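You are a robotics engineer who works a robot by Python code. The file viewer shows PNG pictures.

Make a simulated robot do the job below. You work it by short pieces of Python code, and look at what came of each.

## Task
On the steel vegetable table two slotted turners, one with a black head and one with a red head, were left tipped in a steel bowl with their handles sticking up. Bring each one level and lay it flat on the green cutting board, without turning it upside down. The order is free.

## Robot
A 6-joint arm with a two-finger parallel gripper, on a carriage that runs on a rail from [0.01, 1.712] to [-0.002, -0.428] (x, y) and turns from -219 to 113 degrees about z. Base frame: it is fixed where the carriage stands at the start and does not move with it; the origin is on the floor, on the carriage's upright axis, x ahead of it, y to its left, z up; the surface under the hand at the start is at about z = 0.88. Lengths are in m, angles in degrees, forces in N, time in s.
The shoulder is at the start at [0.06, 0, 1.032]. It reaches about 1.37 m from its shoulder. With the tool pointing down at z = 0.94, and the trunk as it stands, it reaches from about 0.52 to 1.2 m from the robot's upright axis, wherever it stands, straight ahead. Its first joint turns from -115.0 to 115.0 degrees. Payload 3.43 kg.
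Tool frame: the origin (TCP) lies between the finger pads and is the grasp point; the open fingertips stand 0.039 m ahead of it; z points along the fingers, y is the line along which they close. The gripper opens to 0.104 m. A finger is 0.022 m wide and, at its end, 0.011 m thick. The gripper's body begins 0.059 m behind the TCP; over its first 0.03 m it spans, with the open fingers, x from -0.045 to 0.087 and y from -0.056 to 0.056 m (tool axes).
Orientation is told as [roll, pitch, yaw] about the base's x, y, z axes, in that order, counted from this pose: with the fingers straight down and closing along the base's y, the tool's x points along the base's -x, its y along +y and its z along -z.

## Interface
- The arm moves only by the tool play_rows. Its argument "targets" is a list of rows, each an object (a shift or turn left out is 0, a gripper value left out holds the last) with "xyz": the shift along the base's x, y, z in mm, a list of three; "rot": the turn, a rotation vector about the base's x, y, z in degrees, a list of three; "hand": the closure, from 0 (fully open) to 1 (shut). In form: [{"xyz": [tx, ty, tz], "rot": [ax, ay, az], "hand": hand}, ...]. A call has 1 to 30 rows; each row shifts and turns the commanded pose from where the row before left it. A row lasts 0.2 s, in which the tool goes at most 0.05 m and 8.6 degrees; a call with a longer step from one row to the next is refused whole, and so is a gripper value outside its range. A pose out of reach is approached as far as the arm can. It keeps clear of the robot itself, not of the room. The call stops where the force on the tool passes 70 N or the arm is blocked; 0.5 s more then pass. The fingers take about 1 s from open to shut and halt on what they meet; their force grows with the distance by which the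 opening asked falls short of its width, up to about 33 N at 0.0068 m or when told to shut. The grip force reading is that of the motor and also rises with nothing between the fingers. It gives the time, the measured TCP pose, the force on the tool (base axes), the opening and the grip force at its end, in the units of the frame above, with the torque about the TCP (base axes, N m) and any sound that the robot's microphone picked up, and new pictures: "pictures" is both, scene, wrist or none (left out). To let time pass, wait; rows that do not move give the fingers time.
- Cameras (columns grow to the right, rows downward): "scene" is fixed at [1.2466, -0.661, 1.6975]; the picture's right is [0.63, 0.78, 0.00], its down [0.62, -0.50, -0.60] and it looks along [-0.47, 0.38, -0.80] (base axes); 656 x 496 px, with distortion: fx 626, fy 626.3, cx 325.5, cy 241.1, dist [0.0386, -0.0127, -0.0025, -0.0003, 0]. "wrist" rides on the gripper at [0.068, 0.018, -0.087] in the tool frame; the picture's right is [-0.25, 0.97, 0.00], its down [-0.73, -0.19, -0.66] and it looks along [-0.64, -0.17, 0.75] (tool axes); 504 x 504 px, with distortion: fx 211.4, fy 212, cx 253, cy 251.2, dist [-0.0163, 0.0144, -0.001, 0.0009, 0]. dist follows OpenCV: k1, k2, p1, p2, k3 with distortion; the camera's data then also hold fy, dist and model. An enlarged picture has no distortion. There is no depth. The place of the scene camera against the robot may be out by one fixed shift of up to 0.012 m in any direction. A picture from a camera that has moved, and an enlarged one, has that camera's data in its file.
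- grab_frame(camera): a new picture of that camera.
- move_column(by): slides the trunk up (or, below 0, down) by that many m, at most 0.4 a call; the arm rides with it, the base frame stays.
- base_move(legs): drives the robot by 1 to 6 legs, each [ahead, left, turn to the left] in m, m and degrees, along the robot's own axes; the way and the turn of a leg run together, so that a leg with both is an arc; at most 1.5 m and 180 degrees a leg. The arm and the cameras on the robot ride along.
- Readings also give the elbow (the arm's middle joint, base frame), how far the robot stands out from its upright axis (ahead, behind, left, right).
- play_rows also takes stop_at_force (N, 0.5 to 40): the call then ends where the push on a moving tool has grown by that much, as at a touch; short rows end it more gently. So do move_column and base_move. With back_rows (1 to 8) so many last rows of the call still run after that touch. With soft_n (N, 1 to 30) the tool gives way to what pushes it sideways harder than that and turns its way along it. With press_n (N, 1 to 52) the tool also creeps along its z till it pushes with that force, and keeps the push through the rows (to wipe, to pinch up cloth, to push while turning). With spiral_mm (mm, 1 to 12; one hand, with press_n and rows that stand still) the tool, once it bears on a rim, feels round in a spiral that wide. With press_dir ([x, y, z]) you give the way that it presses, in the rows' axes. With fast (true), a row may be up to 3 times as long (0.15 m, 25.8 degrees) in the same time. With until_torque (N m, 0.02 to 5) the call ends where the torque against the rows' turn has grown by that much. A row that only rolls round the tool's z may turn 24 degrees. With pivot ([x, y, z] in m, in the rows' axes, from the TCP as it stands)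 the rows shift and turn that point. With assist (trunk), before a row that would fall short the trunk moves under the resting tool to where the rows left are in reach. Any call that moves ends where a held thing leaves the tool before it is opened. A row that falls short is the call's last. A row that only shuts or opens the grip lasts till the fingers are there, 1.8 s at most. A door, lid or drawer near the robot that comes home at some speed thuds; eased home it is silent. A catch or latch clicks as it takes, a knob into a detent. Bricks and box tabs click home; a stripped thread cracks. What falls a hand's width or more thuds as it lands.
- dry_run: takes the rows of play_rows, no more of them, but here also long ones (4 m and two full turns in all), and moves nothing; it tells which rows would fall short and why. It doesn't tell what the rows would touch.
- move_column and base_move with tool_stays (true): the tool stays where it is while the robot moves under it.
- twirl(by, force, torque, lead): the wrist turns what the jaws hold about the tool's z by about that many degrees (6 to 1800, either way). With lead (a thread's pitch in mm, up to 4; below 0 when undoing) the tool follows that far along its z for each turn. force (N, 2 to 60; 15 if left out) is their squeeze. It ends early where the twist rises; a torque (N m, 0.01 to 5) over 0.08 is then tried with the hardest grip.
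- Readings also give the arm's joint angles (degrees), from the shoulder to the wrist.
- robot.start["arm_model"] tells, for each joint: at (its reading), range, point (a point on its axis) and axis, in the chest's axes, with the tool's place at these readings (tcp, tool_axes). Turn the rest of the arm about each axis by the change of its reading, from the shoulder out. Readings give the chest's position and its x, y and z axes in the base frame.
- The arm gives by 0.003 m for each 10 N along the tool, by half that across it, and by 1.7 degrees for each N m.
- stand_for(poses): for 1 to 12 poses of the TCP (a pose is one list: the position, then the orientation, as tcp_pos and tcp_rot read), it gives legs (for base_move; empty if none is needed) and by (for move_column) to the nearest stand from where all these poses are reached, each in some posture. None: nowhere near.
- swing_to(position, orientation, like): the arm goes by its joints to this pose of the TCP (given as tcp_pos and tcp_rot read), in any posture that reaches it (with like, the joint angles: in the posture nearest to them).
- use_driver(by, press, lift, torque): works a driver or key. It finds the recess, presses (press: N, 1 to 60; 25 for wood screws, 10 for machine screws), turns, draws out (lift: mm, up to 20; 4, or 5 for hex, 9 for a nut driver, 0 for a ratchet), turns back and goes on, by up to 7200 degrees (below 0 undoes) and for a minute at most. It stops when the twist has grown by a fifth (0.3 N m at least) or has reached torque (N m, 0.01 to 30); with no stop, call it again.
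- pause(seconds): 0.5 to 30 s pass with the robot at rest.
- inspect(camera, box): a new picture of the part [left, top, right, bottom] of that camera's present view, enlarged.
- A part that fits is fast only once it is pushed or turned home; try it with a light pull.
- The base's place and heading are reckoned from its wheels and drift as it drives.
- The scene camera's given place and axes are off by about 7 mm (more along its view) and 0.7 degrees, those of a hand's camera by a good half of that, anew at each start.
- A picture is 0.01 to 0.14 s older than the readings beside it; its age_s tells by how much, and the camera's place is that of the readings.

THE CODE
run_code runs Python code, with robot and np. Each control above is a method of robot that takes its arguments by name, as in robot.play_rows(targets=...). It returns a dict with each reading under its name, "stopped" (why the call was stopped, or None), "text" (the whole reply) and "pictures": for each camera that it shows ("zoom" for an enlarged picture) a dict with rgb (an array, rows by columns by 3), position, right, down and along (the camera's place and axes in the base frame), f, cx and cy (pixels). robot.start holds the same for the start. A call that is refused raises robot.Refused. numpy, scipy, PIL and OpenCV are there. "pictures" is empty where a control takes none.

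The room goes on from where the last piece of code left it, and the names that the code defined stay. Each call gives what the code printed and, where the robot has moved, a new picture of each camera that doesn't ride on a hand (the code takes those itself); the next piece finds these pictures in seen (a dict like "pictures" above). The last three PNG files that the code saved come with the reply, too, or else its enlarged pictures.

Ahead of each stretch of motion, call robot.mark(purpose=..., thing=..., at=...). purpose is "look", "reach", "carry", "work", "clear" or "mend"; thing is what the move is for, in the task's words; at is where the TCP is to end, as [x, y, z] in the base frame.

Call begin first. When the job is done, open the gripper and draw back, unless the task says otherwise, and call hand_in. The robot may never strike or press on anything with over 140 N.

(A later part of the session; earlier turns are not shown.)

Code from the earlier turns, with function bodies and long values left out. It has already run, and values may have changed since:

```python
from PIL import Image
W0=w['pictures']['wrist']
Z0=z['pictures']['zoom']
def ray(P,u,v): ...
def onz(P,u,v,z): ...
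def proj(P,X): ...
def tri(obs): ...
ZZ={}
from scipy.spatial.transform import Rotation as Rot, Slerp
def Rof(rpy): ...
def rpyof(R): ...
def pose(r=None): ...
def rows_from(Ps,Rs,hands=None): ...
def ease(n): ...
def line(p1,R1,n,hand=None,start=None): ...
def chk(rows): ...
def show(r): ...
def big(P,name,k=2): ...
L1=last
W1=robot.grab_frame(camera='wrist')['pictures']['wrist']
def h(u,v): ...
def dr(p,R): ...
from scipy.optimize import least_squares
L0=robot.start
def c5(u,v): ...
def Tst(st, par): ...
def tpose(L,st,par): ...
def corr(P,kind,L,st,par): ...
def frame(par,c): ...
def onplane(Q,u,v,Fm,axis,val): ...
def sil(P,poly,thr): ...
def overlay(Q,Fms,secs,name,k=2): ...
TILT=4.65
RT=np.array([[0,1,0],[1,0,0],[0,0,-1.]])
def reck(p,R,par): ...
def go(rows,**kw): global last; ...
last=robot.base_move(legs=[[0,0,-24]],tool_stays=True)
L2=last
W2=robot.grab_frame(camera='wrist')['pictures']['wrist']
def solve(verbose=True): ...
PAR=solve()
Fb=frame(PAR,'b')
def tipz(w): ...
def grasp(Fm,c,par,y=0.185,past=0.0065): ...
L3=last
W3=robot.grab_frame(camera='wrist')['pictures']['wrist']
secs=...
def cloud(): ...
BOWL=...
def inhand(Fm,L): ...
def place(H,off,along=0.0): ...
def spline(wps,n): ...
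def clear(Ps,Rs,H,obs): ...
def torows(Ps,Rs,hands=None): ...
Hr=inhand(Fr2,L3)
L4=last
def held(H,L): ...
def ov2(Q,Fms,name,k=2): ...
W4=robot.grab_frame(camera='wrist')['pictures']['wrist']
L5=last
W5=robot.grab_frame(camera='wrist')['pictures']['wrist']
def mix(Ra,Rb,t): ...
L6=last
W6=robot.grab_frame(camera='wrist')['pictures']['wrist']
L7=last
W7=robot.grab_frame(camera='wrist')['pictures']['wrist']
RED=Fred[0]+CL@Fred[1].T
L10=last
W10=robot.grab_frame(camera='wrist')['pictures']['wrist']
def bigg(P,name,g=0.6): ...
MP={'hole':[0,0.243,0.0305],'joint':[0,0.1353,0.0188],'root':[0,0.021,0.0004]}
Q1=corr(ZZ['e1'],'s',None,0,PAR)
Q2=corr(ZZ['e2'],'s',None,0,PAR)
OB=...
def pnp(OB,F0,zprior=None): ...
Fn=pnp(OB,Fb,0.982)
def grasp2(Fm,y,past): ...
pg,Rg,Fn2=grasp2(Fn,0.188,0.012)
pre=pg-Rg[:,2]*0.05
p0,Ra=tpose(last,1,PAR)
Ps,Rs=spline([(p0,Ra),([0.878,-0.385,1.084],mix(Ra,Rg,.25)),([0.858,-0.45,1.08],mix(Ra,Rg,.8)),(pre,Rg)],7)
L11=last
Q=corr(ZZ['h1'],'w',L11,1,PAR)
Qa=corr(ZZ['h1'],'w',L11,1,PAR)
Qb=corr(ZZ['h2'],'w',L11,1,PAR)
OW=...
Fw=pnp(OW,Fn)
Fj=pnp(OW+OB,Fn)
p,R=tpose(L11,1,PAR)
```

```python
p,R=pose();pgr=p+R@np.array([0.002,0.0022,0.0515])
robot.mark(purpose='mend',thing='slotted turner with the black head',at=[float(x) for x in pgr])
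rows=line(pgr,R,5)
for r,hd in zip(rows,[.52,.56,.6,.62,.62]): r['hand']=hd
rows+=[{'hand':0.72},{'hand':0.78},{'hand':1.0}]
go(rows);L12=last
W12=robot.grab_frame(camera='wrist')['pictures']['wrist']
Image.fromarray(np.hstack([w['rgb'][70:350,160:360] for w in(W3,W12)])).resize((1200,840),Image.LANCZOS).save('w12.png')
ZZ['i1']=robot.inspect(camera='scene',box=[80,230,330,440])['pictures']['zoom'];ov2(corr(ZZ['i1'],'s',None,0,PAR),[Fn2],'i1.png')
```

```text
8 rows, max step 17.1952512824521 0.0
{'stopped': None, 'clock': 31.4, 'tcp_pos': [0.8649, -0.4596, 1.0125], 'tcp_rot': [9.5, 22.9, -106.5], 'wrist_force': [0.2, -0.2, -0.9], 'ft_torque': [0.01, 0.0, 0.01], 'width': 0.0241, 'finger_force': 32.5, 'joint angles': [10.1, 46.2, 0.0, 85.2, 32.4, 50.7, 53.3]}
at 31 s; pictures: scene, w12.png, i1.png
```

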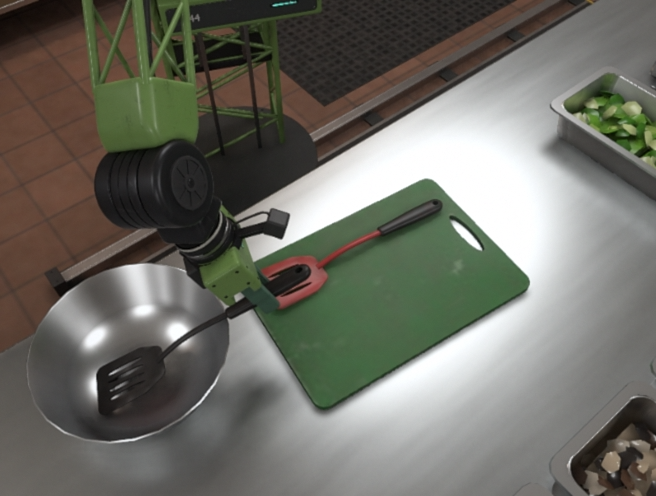

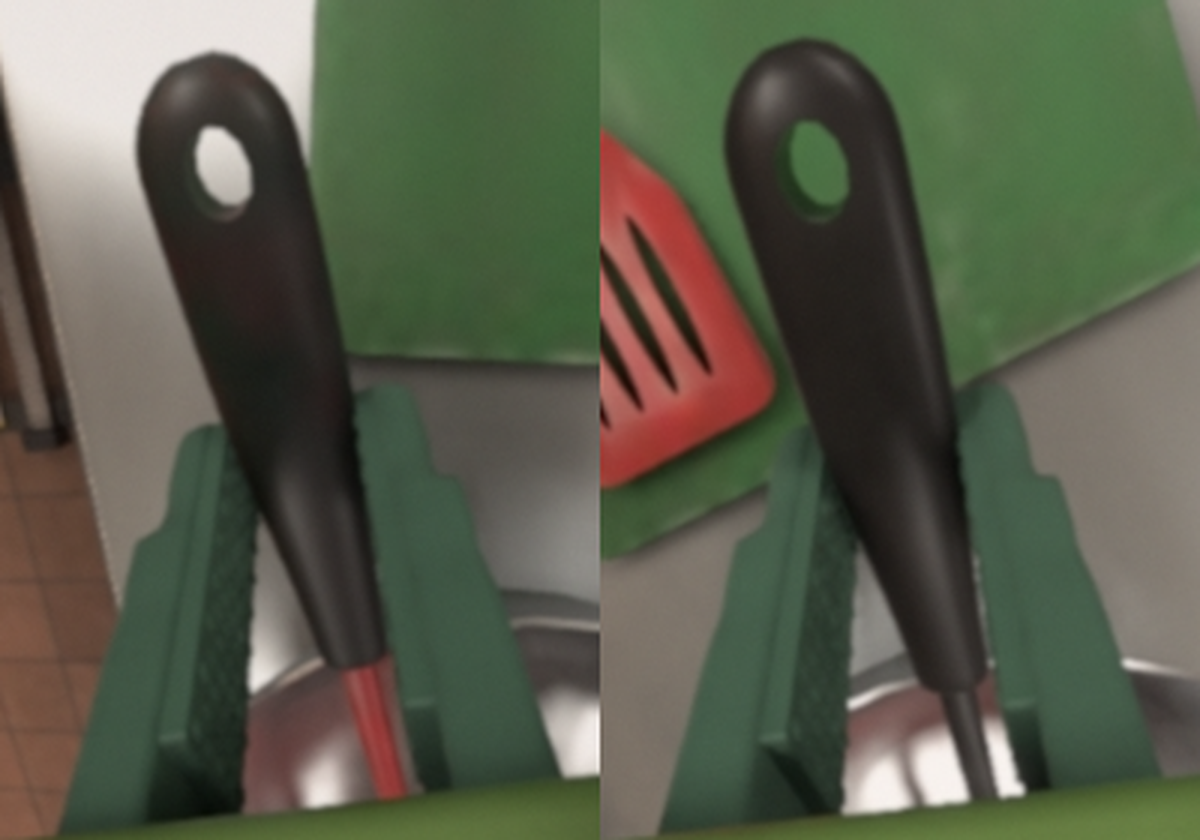

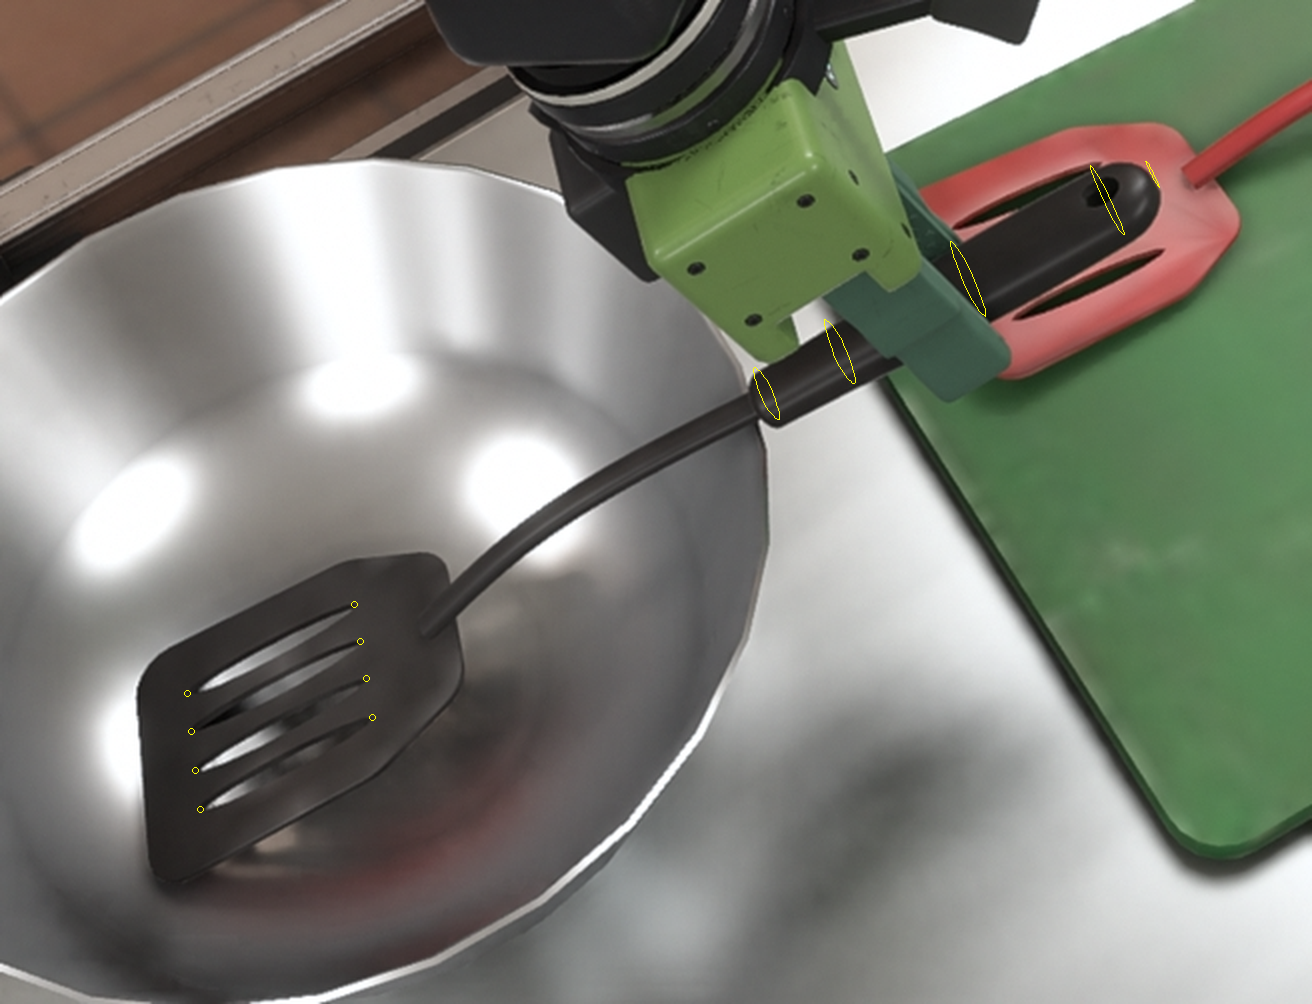

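```python
Fn3=grasp2(Fw,0.188,0.012)[2];Fn3=(Fn3[0]-Fn3[1][:,0]*0.001,Fn3[1])
Hb=inhand(Fn3,L12);print(Hb[0],Hr[0],Rot.from_matrix(Hb[1]@Hr[1].T).as_rotvec(degrees=True))
pb,Rb_=place(Hb,0.063);pbr,_=reck(pb,Rb_,PAR);print(pb,rpyof(Rb_))
robot.mark(purpose='carry',thing='slotted turner with the black head',at=[float(x) for x in pbr])
p0,Ra=tpose(L12,1,PAR)
Ps,Rs=spline([(p0,Ra),(p0+[0.0,0.005,0.028],mix(Ra,Rb_,.3)),(p0+[0.008,0.035,0.044],mix(Ra,Rb_,.82))],9)
clear(Ps,Rs,Hb,[BOWL])
go(torows(Ps,Rs));L13=last
W13=robot.grab_frame(camera='wrist')['pictures']['wrist']
Image.fromarray(np.hstack([w['rgb'][70:350,160:360] for w in(W12,W13)])).resize((1200,840),Image.LANCZOS).save('w13.png')
ZZ['i2']=robot.inspect(camera='scene',box=[60,200,360,440])['pictures']['zoom'];ov2(corr(ZZ['i2'],'s',None,0,PAR),[held(Hb,L13)],'i2.png')
```

```text
[-0.1897 -0.0023  0.0166] [-0.1916 -0.0006  0.0247] [ 0.1404 -0.4836  0.1571]
[ 0.9723 -0.1806  0.9127] [  0.3266   0.2786 -97.2303]
[ 0.8659 -0.4585  1.0125] [   9.5   22.9 -106.5] [0.002] low 0.893
[ 0.8659 -0.4584  1.0166] [   9.2   22.1 -106.2] [0.006] low 0.901
[ 0.8659 -0.4577  1.0245] [   8.7   20.5 -105.7] [0.011] low 0.915
[ 0.8659 -0.4557  1.0346] [   7.8   18.  -104.8] [0.017] low 0.936
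[ 0.8659 -0.4529  1.0416] [   6.9   15.4 -103.8] [0.023] low 0.955
[ 0.8667 -0.4485  1.0471] [   5.8   12.8 -102.8] [0.03] low 0.973
[ 0.8685 -0.4418  1.0518] [   4.7   10.  -101.7] [0.037] low 0.991
[ 0.871  -0.4333  1.0552] [   3.5    7.2 -100.4] [0.048] low 1.008
[ 0.8729 -0.4269  1.0563] [  2.7   5.2 -99.6] [0.055] low 1.018
[ 0.8739 -0.4235  1.0565] [  2.2   4.2 -99.1] [0.059] low 1.022
9 rows, max step 10.351457270190599 3.3810095824104254
{'stopped': None, 'clock': 33.7, 'tcp_pos': [0.8724, -0.4256, 1.0578], 'tcp_rot': [2.2, 4.1, -99.2], 'wrist_force': [0.2, 0.5, -1.2], 'ft_torque': [0.09, -0.02, 0.03], 'width': 0.0241, 'finger_force': 33.2, 'joint angles': [3.4, 43.2, 0.0, 82.6, 5.6, 53.4, 68.7]}
at 34 s; pictures: scene, w13.png, i2.png
```

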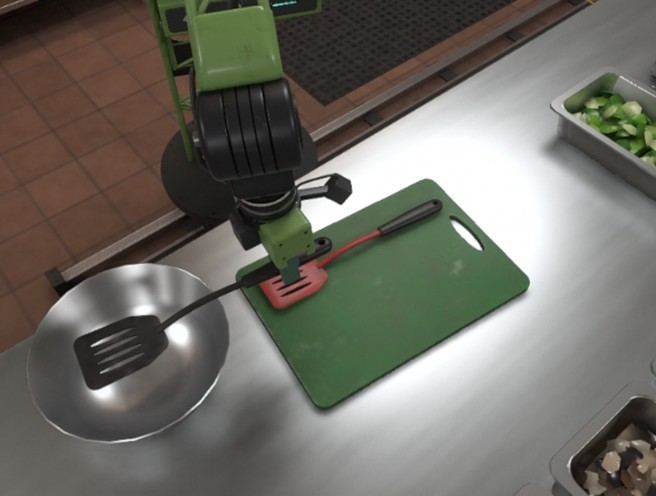

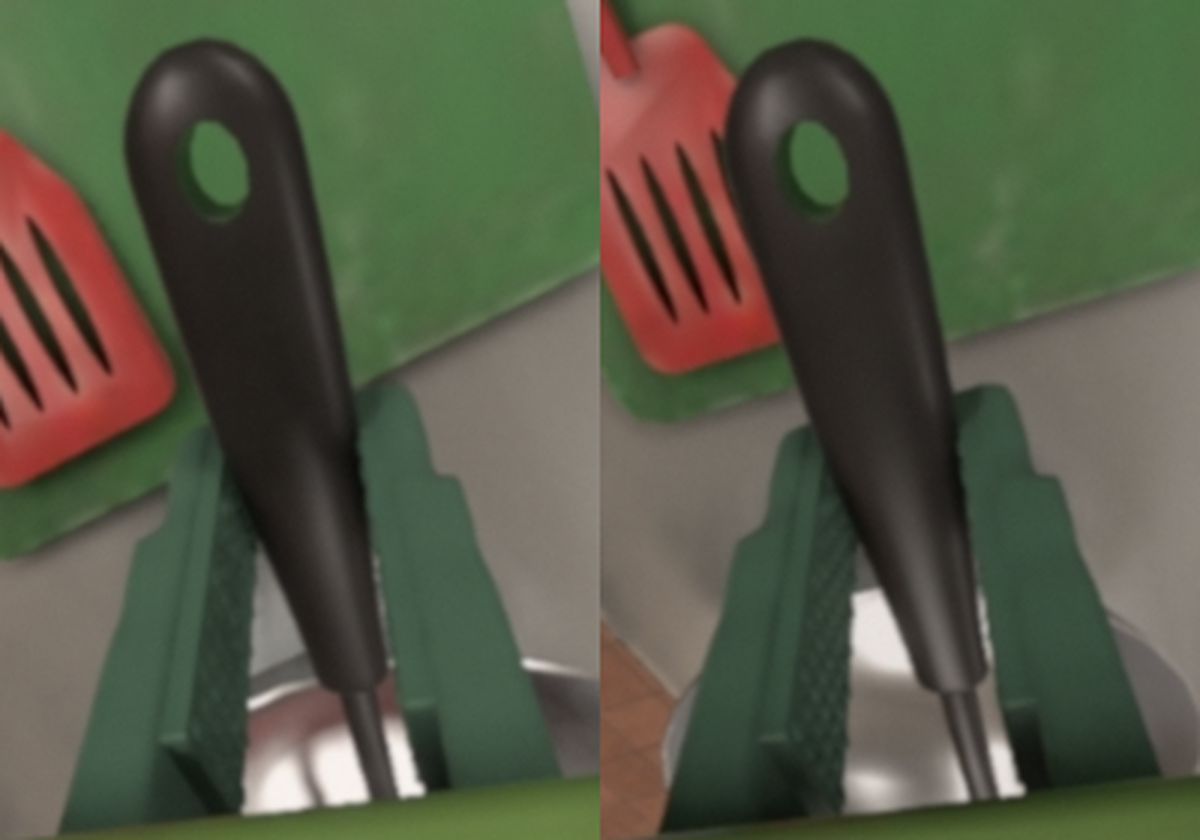

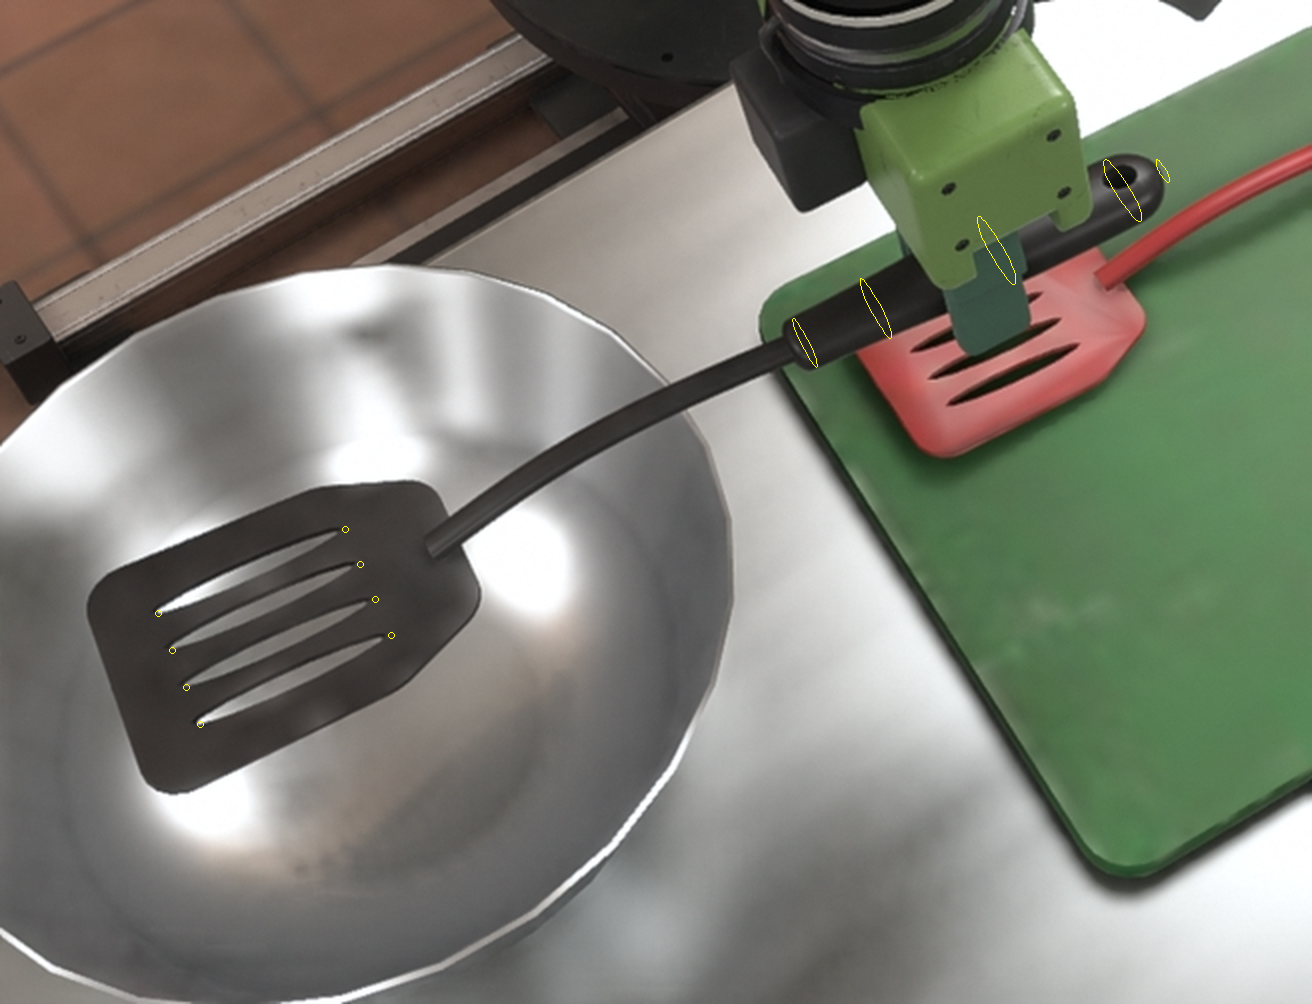

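```python
Ps,Rs=spline([tpose(last,1,PAR),([0.90,-0.335,1.05],Rb_),([0.94,-0.24,1.027],Rb_),([0.965,-0.192,0.978],Rb_),(pb+[0,0,0.014],Rb_)],15)
clear(Ps[::2],Rs[::2],Hb,[BOWL,RED])
go(torows(Ps,Rs))
assert not last['stopped'] and last['width']>0.0235
go([{'xyz':[0,0,-4]}]*2+[{'xyz':[0,0,-1.2]}]*7,stop_at_force=3);L14=last
ZZ['p2']=robot.inspect(camera='scene',box=[225,170,545,420])['pictures']['zoom'];big(ZZ['p2'],'p2.png')
W14=robot.grab_frame(camera='wrist')['pictures']['wrist'];big(W14,'w14.png')
```

```text
[ 0.8734 -0.4245  1.0578] [  2.2   4.1 -99.2] [0.06, 0.14] low 1.024
[ 0.8796 -0.4005  1.0568] [  1.5   2.6 -98.4] [0.061, 0.14] low 1.027
[ 0.8938 -0.3533  1.0523] [  0.4   0.5 -97.4] [0.051, 0.142] low 1.029
[ 0.9108 -0.3063  1.0457] [  0.3   0.3 -97.2] [0.049, 0.13] low 1.023
[ 0.9306 -0.2601  1.0346] [  0.3   0.3 -97.2] [0.042, 0.117] low 1.012
[ 0.9498 -0.2202  1.0142] [  0.3   0.3 -97.2] [0.043, 0.103] low 0.992
[ 0.9655 -0.1911  0.9758] [  0.3   0.3 -97.2] [0.072, 0.078] low 0.953
[ 0.9718 -0.1812  0.9357] [  0.3   0.3 -97.2] [0.099, 0.057] low 0.913
15 rows, max step 27.017689940650108 1.5651196274551722
{'stopped': None, 'clock': 37.0, 'tcp_pos': [0.9721, -0.1801, 0.9258], 'tcp_rot': [0.5, 0.4, -97.4], 'wrist_force': [0.2, 0.2, -1.2], 'ft_torque': [0.08, 0.02, 0.01], 'width': 0.0241, 'finger_force': 32.9, 'joint angles': [-14.0, 51.2, 0.0, 83.2, 0.6, 45.1, 87.2]}
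9 rows, max step 4.0 0.0
{'stopped': "stopped in row 6: the force on the tool changed by as much as was asked; the commanded pose now lies on the row's line, as far along as the tool got", 'clock': 38.6, 'tcp_pos': [0.9698, -0.1805, 0.9165], 'tcp_rot': [0.5, 0.4, -97.4], 'wrist_force': [-0.5, -0.2, 0.1], 'ft_torque': [0.1, 0.0, 0.0], 'width': 0.0241, 'finger_force': 33.3, 'joint angles': [-14.0, 51.6, 0.0, 83.6, 0.5, 44.3, 87.2]}
at 39 s; pictures: scene, p2.png, w14.png
```

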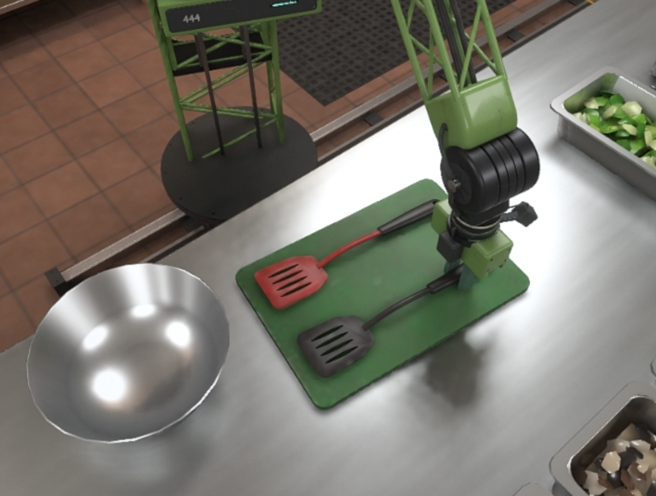

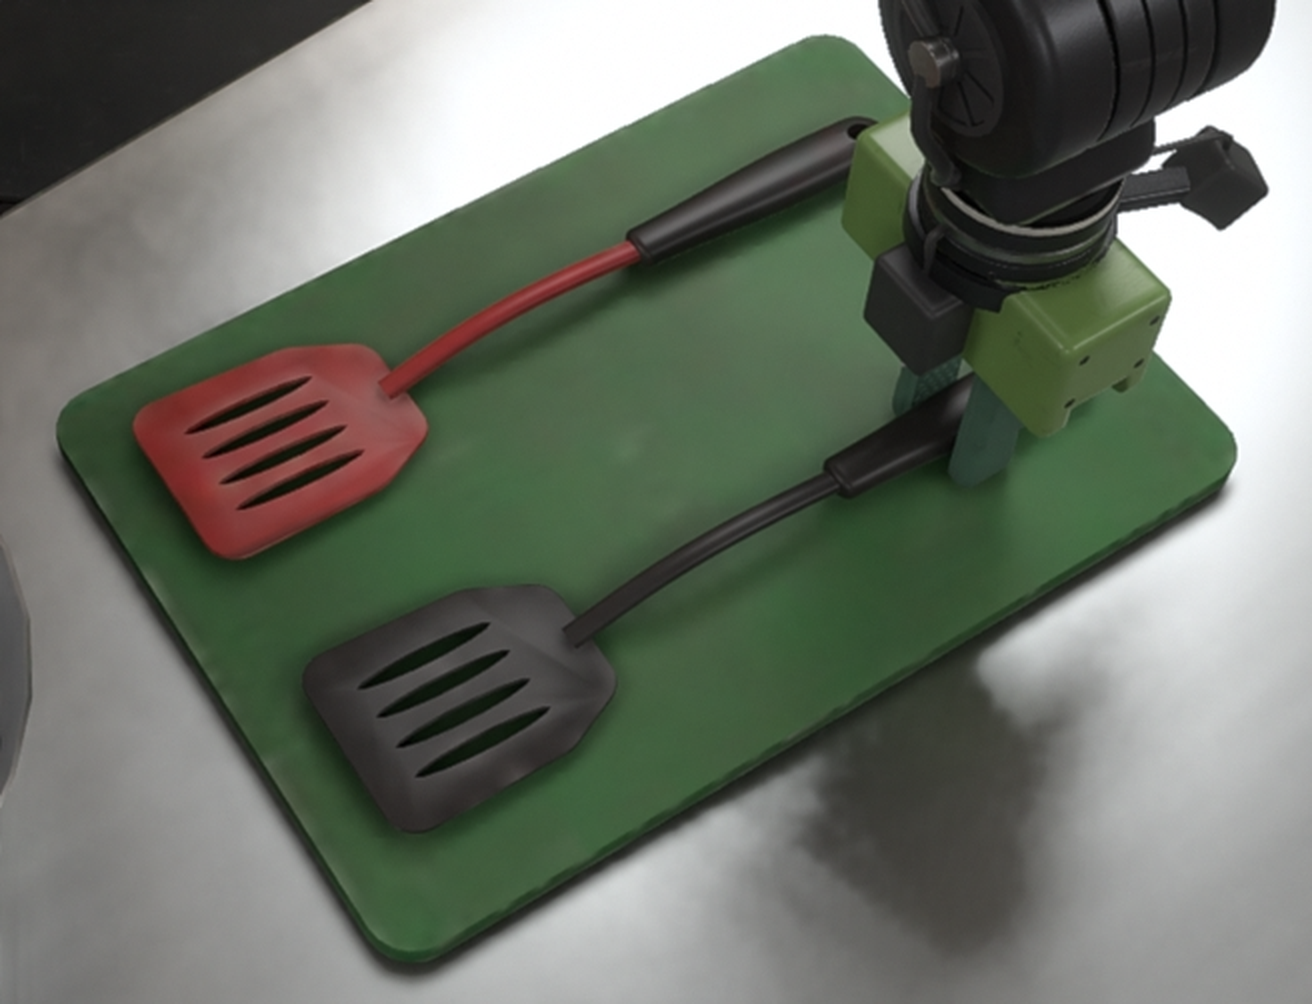

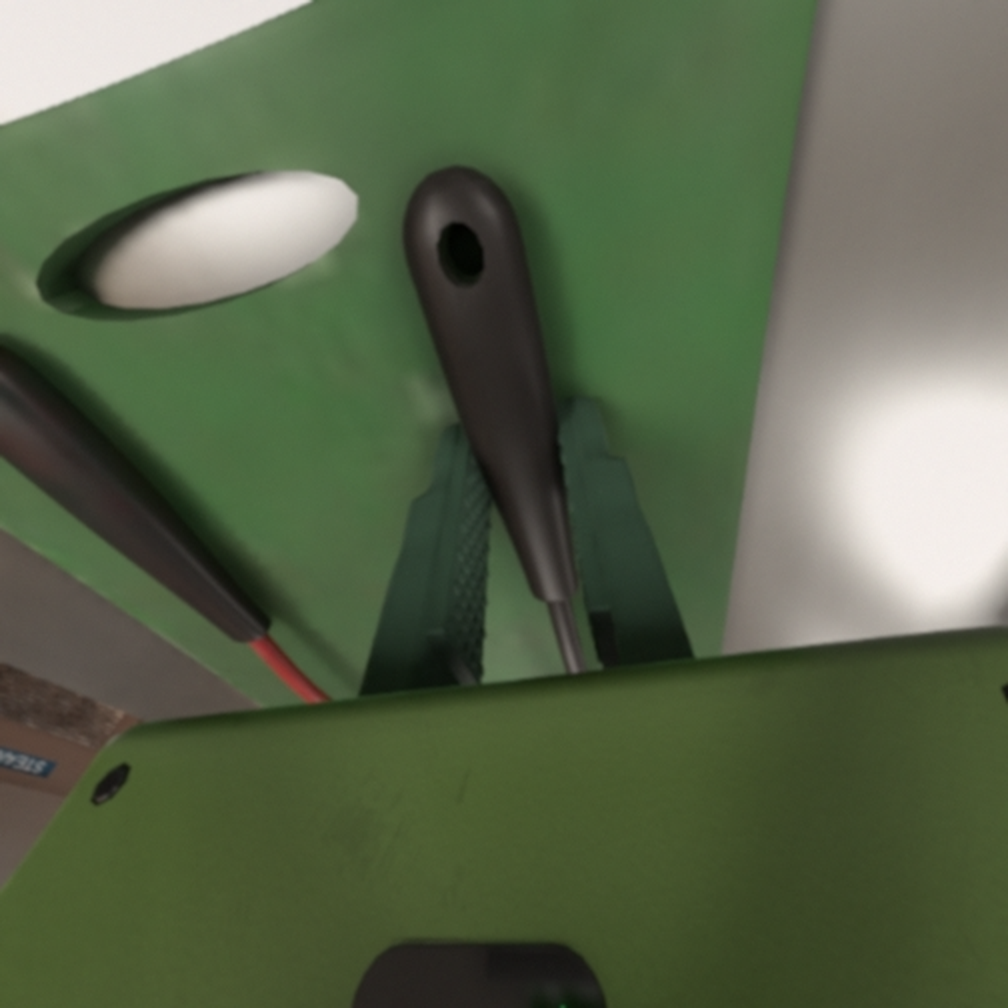

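```python
p,R=pose()
rows=[{'xyz':[0,0,0.8],'hand':0.735},{'xyz':[0,0,1.5],'hand':0.70},{'xyz':[0,0,3.5],'hand':0.66},{'xyz':[0,0,10],'hand':0.6},{'xyz':[0,0,20],'hand':0.48},{'xyz':[1,6,30],'hand':0.32},{'xyz':[2,16,34],'hand':0.16},{'xyz':[3,24,32],'hand':0},{'xyz':[3,24,24]},{'xyz':[2,16,14]},{'xyz':[1,8,6]}]
robot.mark(purpose='clear',thing='slotted turner with the black head',at=[float(x) for x in p+np.sum([r['xyz'] for r in rows],0)/1000])
go(rows);L15=last
ZZ['q']=robot.inspect(camera='scene',box=[225,170,545,420])['pictures']['zoom'];bigg(ZZ['q'],'q.png',.8)
W15=robot.grab_frame(camera='wrist')['pictures']['wrist'];big(W15,'w15.png')
```

```text
11 rows, max step 40.11234224026316 0.0
{'stopped': None, 'clock': 41.5, 'tcp_pos': [0.9837, -0.0883, 1.0914], 'tcp_rot': [0.4, 0.4, -97.4], 'wrist_force': [0.6, -0.3, -0.8], 'ft_torque': [0.02, 0.02, -0.01], 'width': 0.1041, 'finger_force': 0.1, 'joint angles': [-19.7, 43.6, 0.0, 77.0, 0.4, 59.0, 93.1]}
at 42 s; pictures: scene, q.png, w15.png
```

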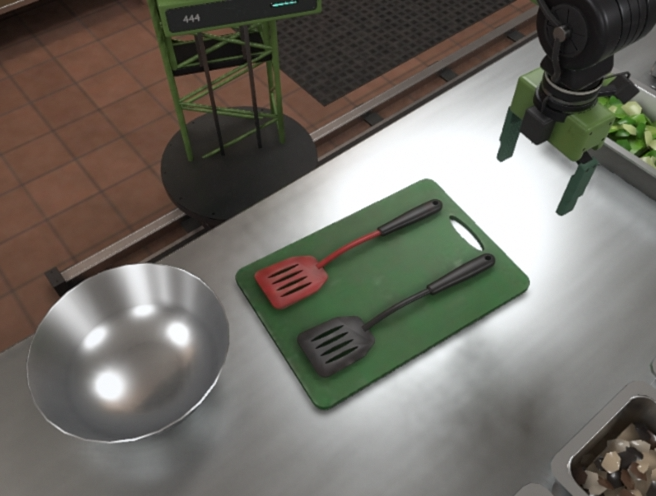

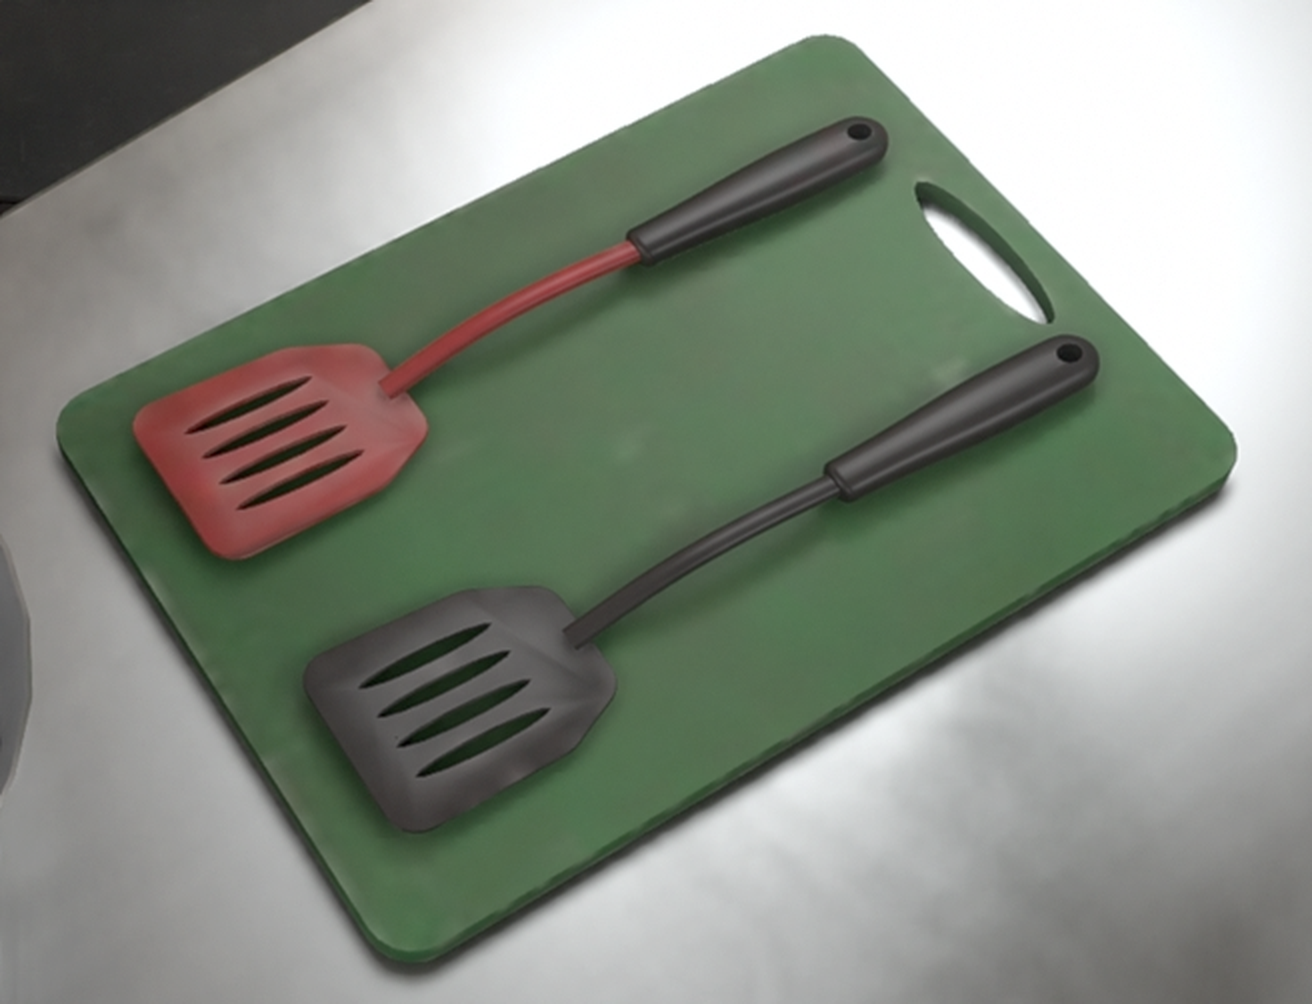

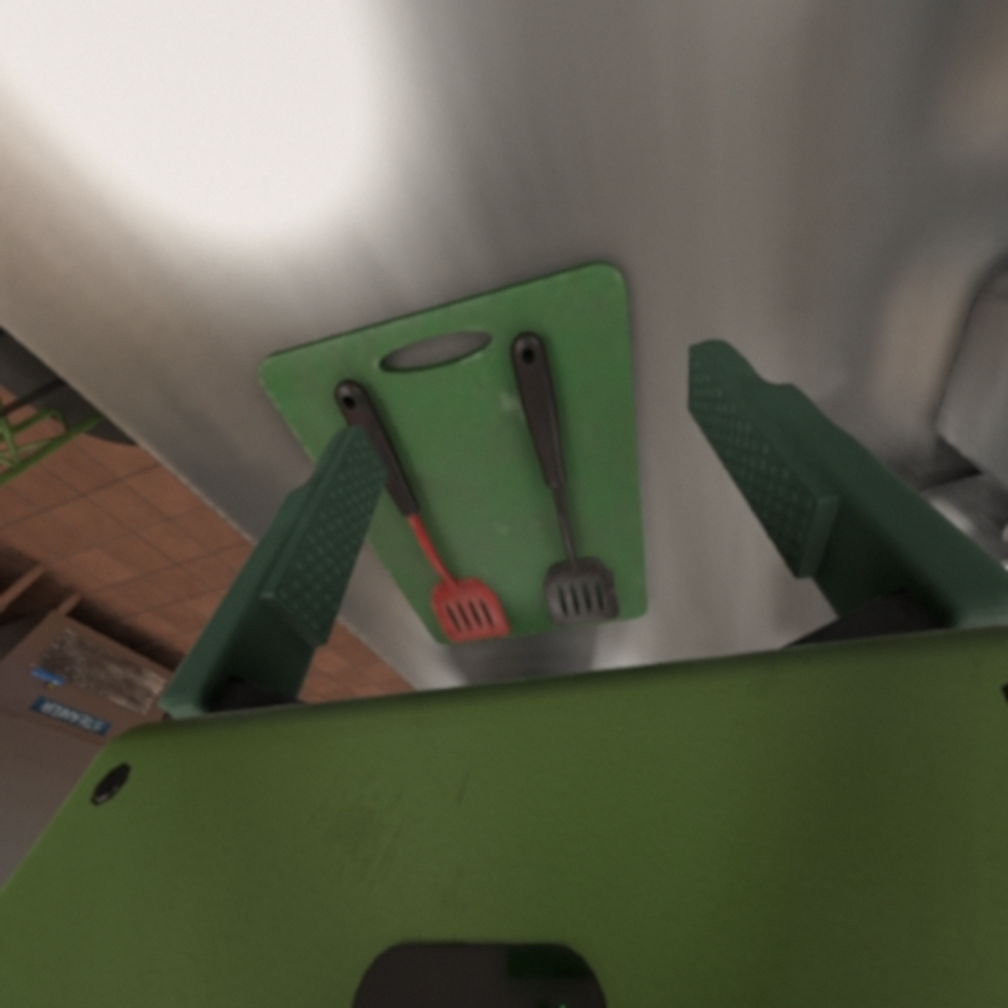

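Request:
hand_in()

```text
Handed in.
```

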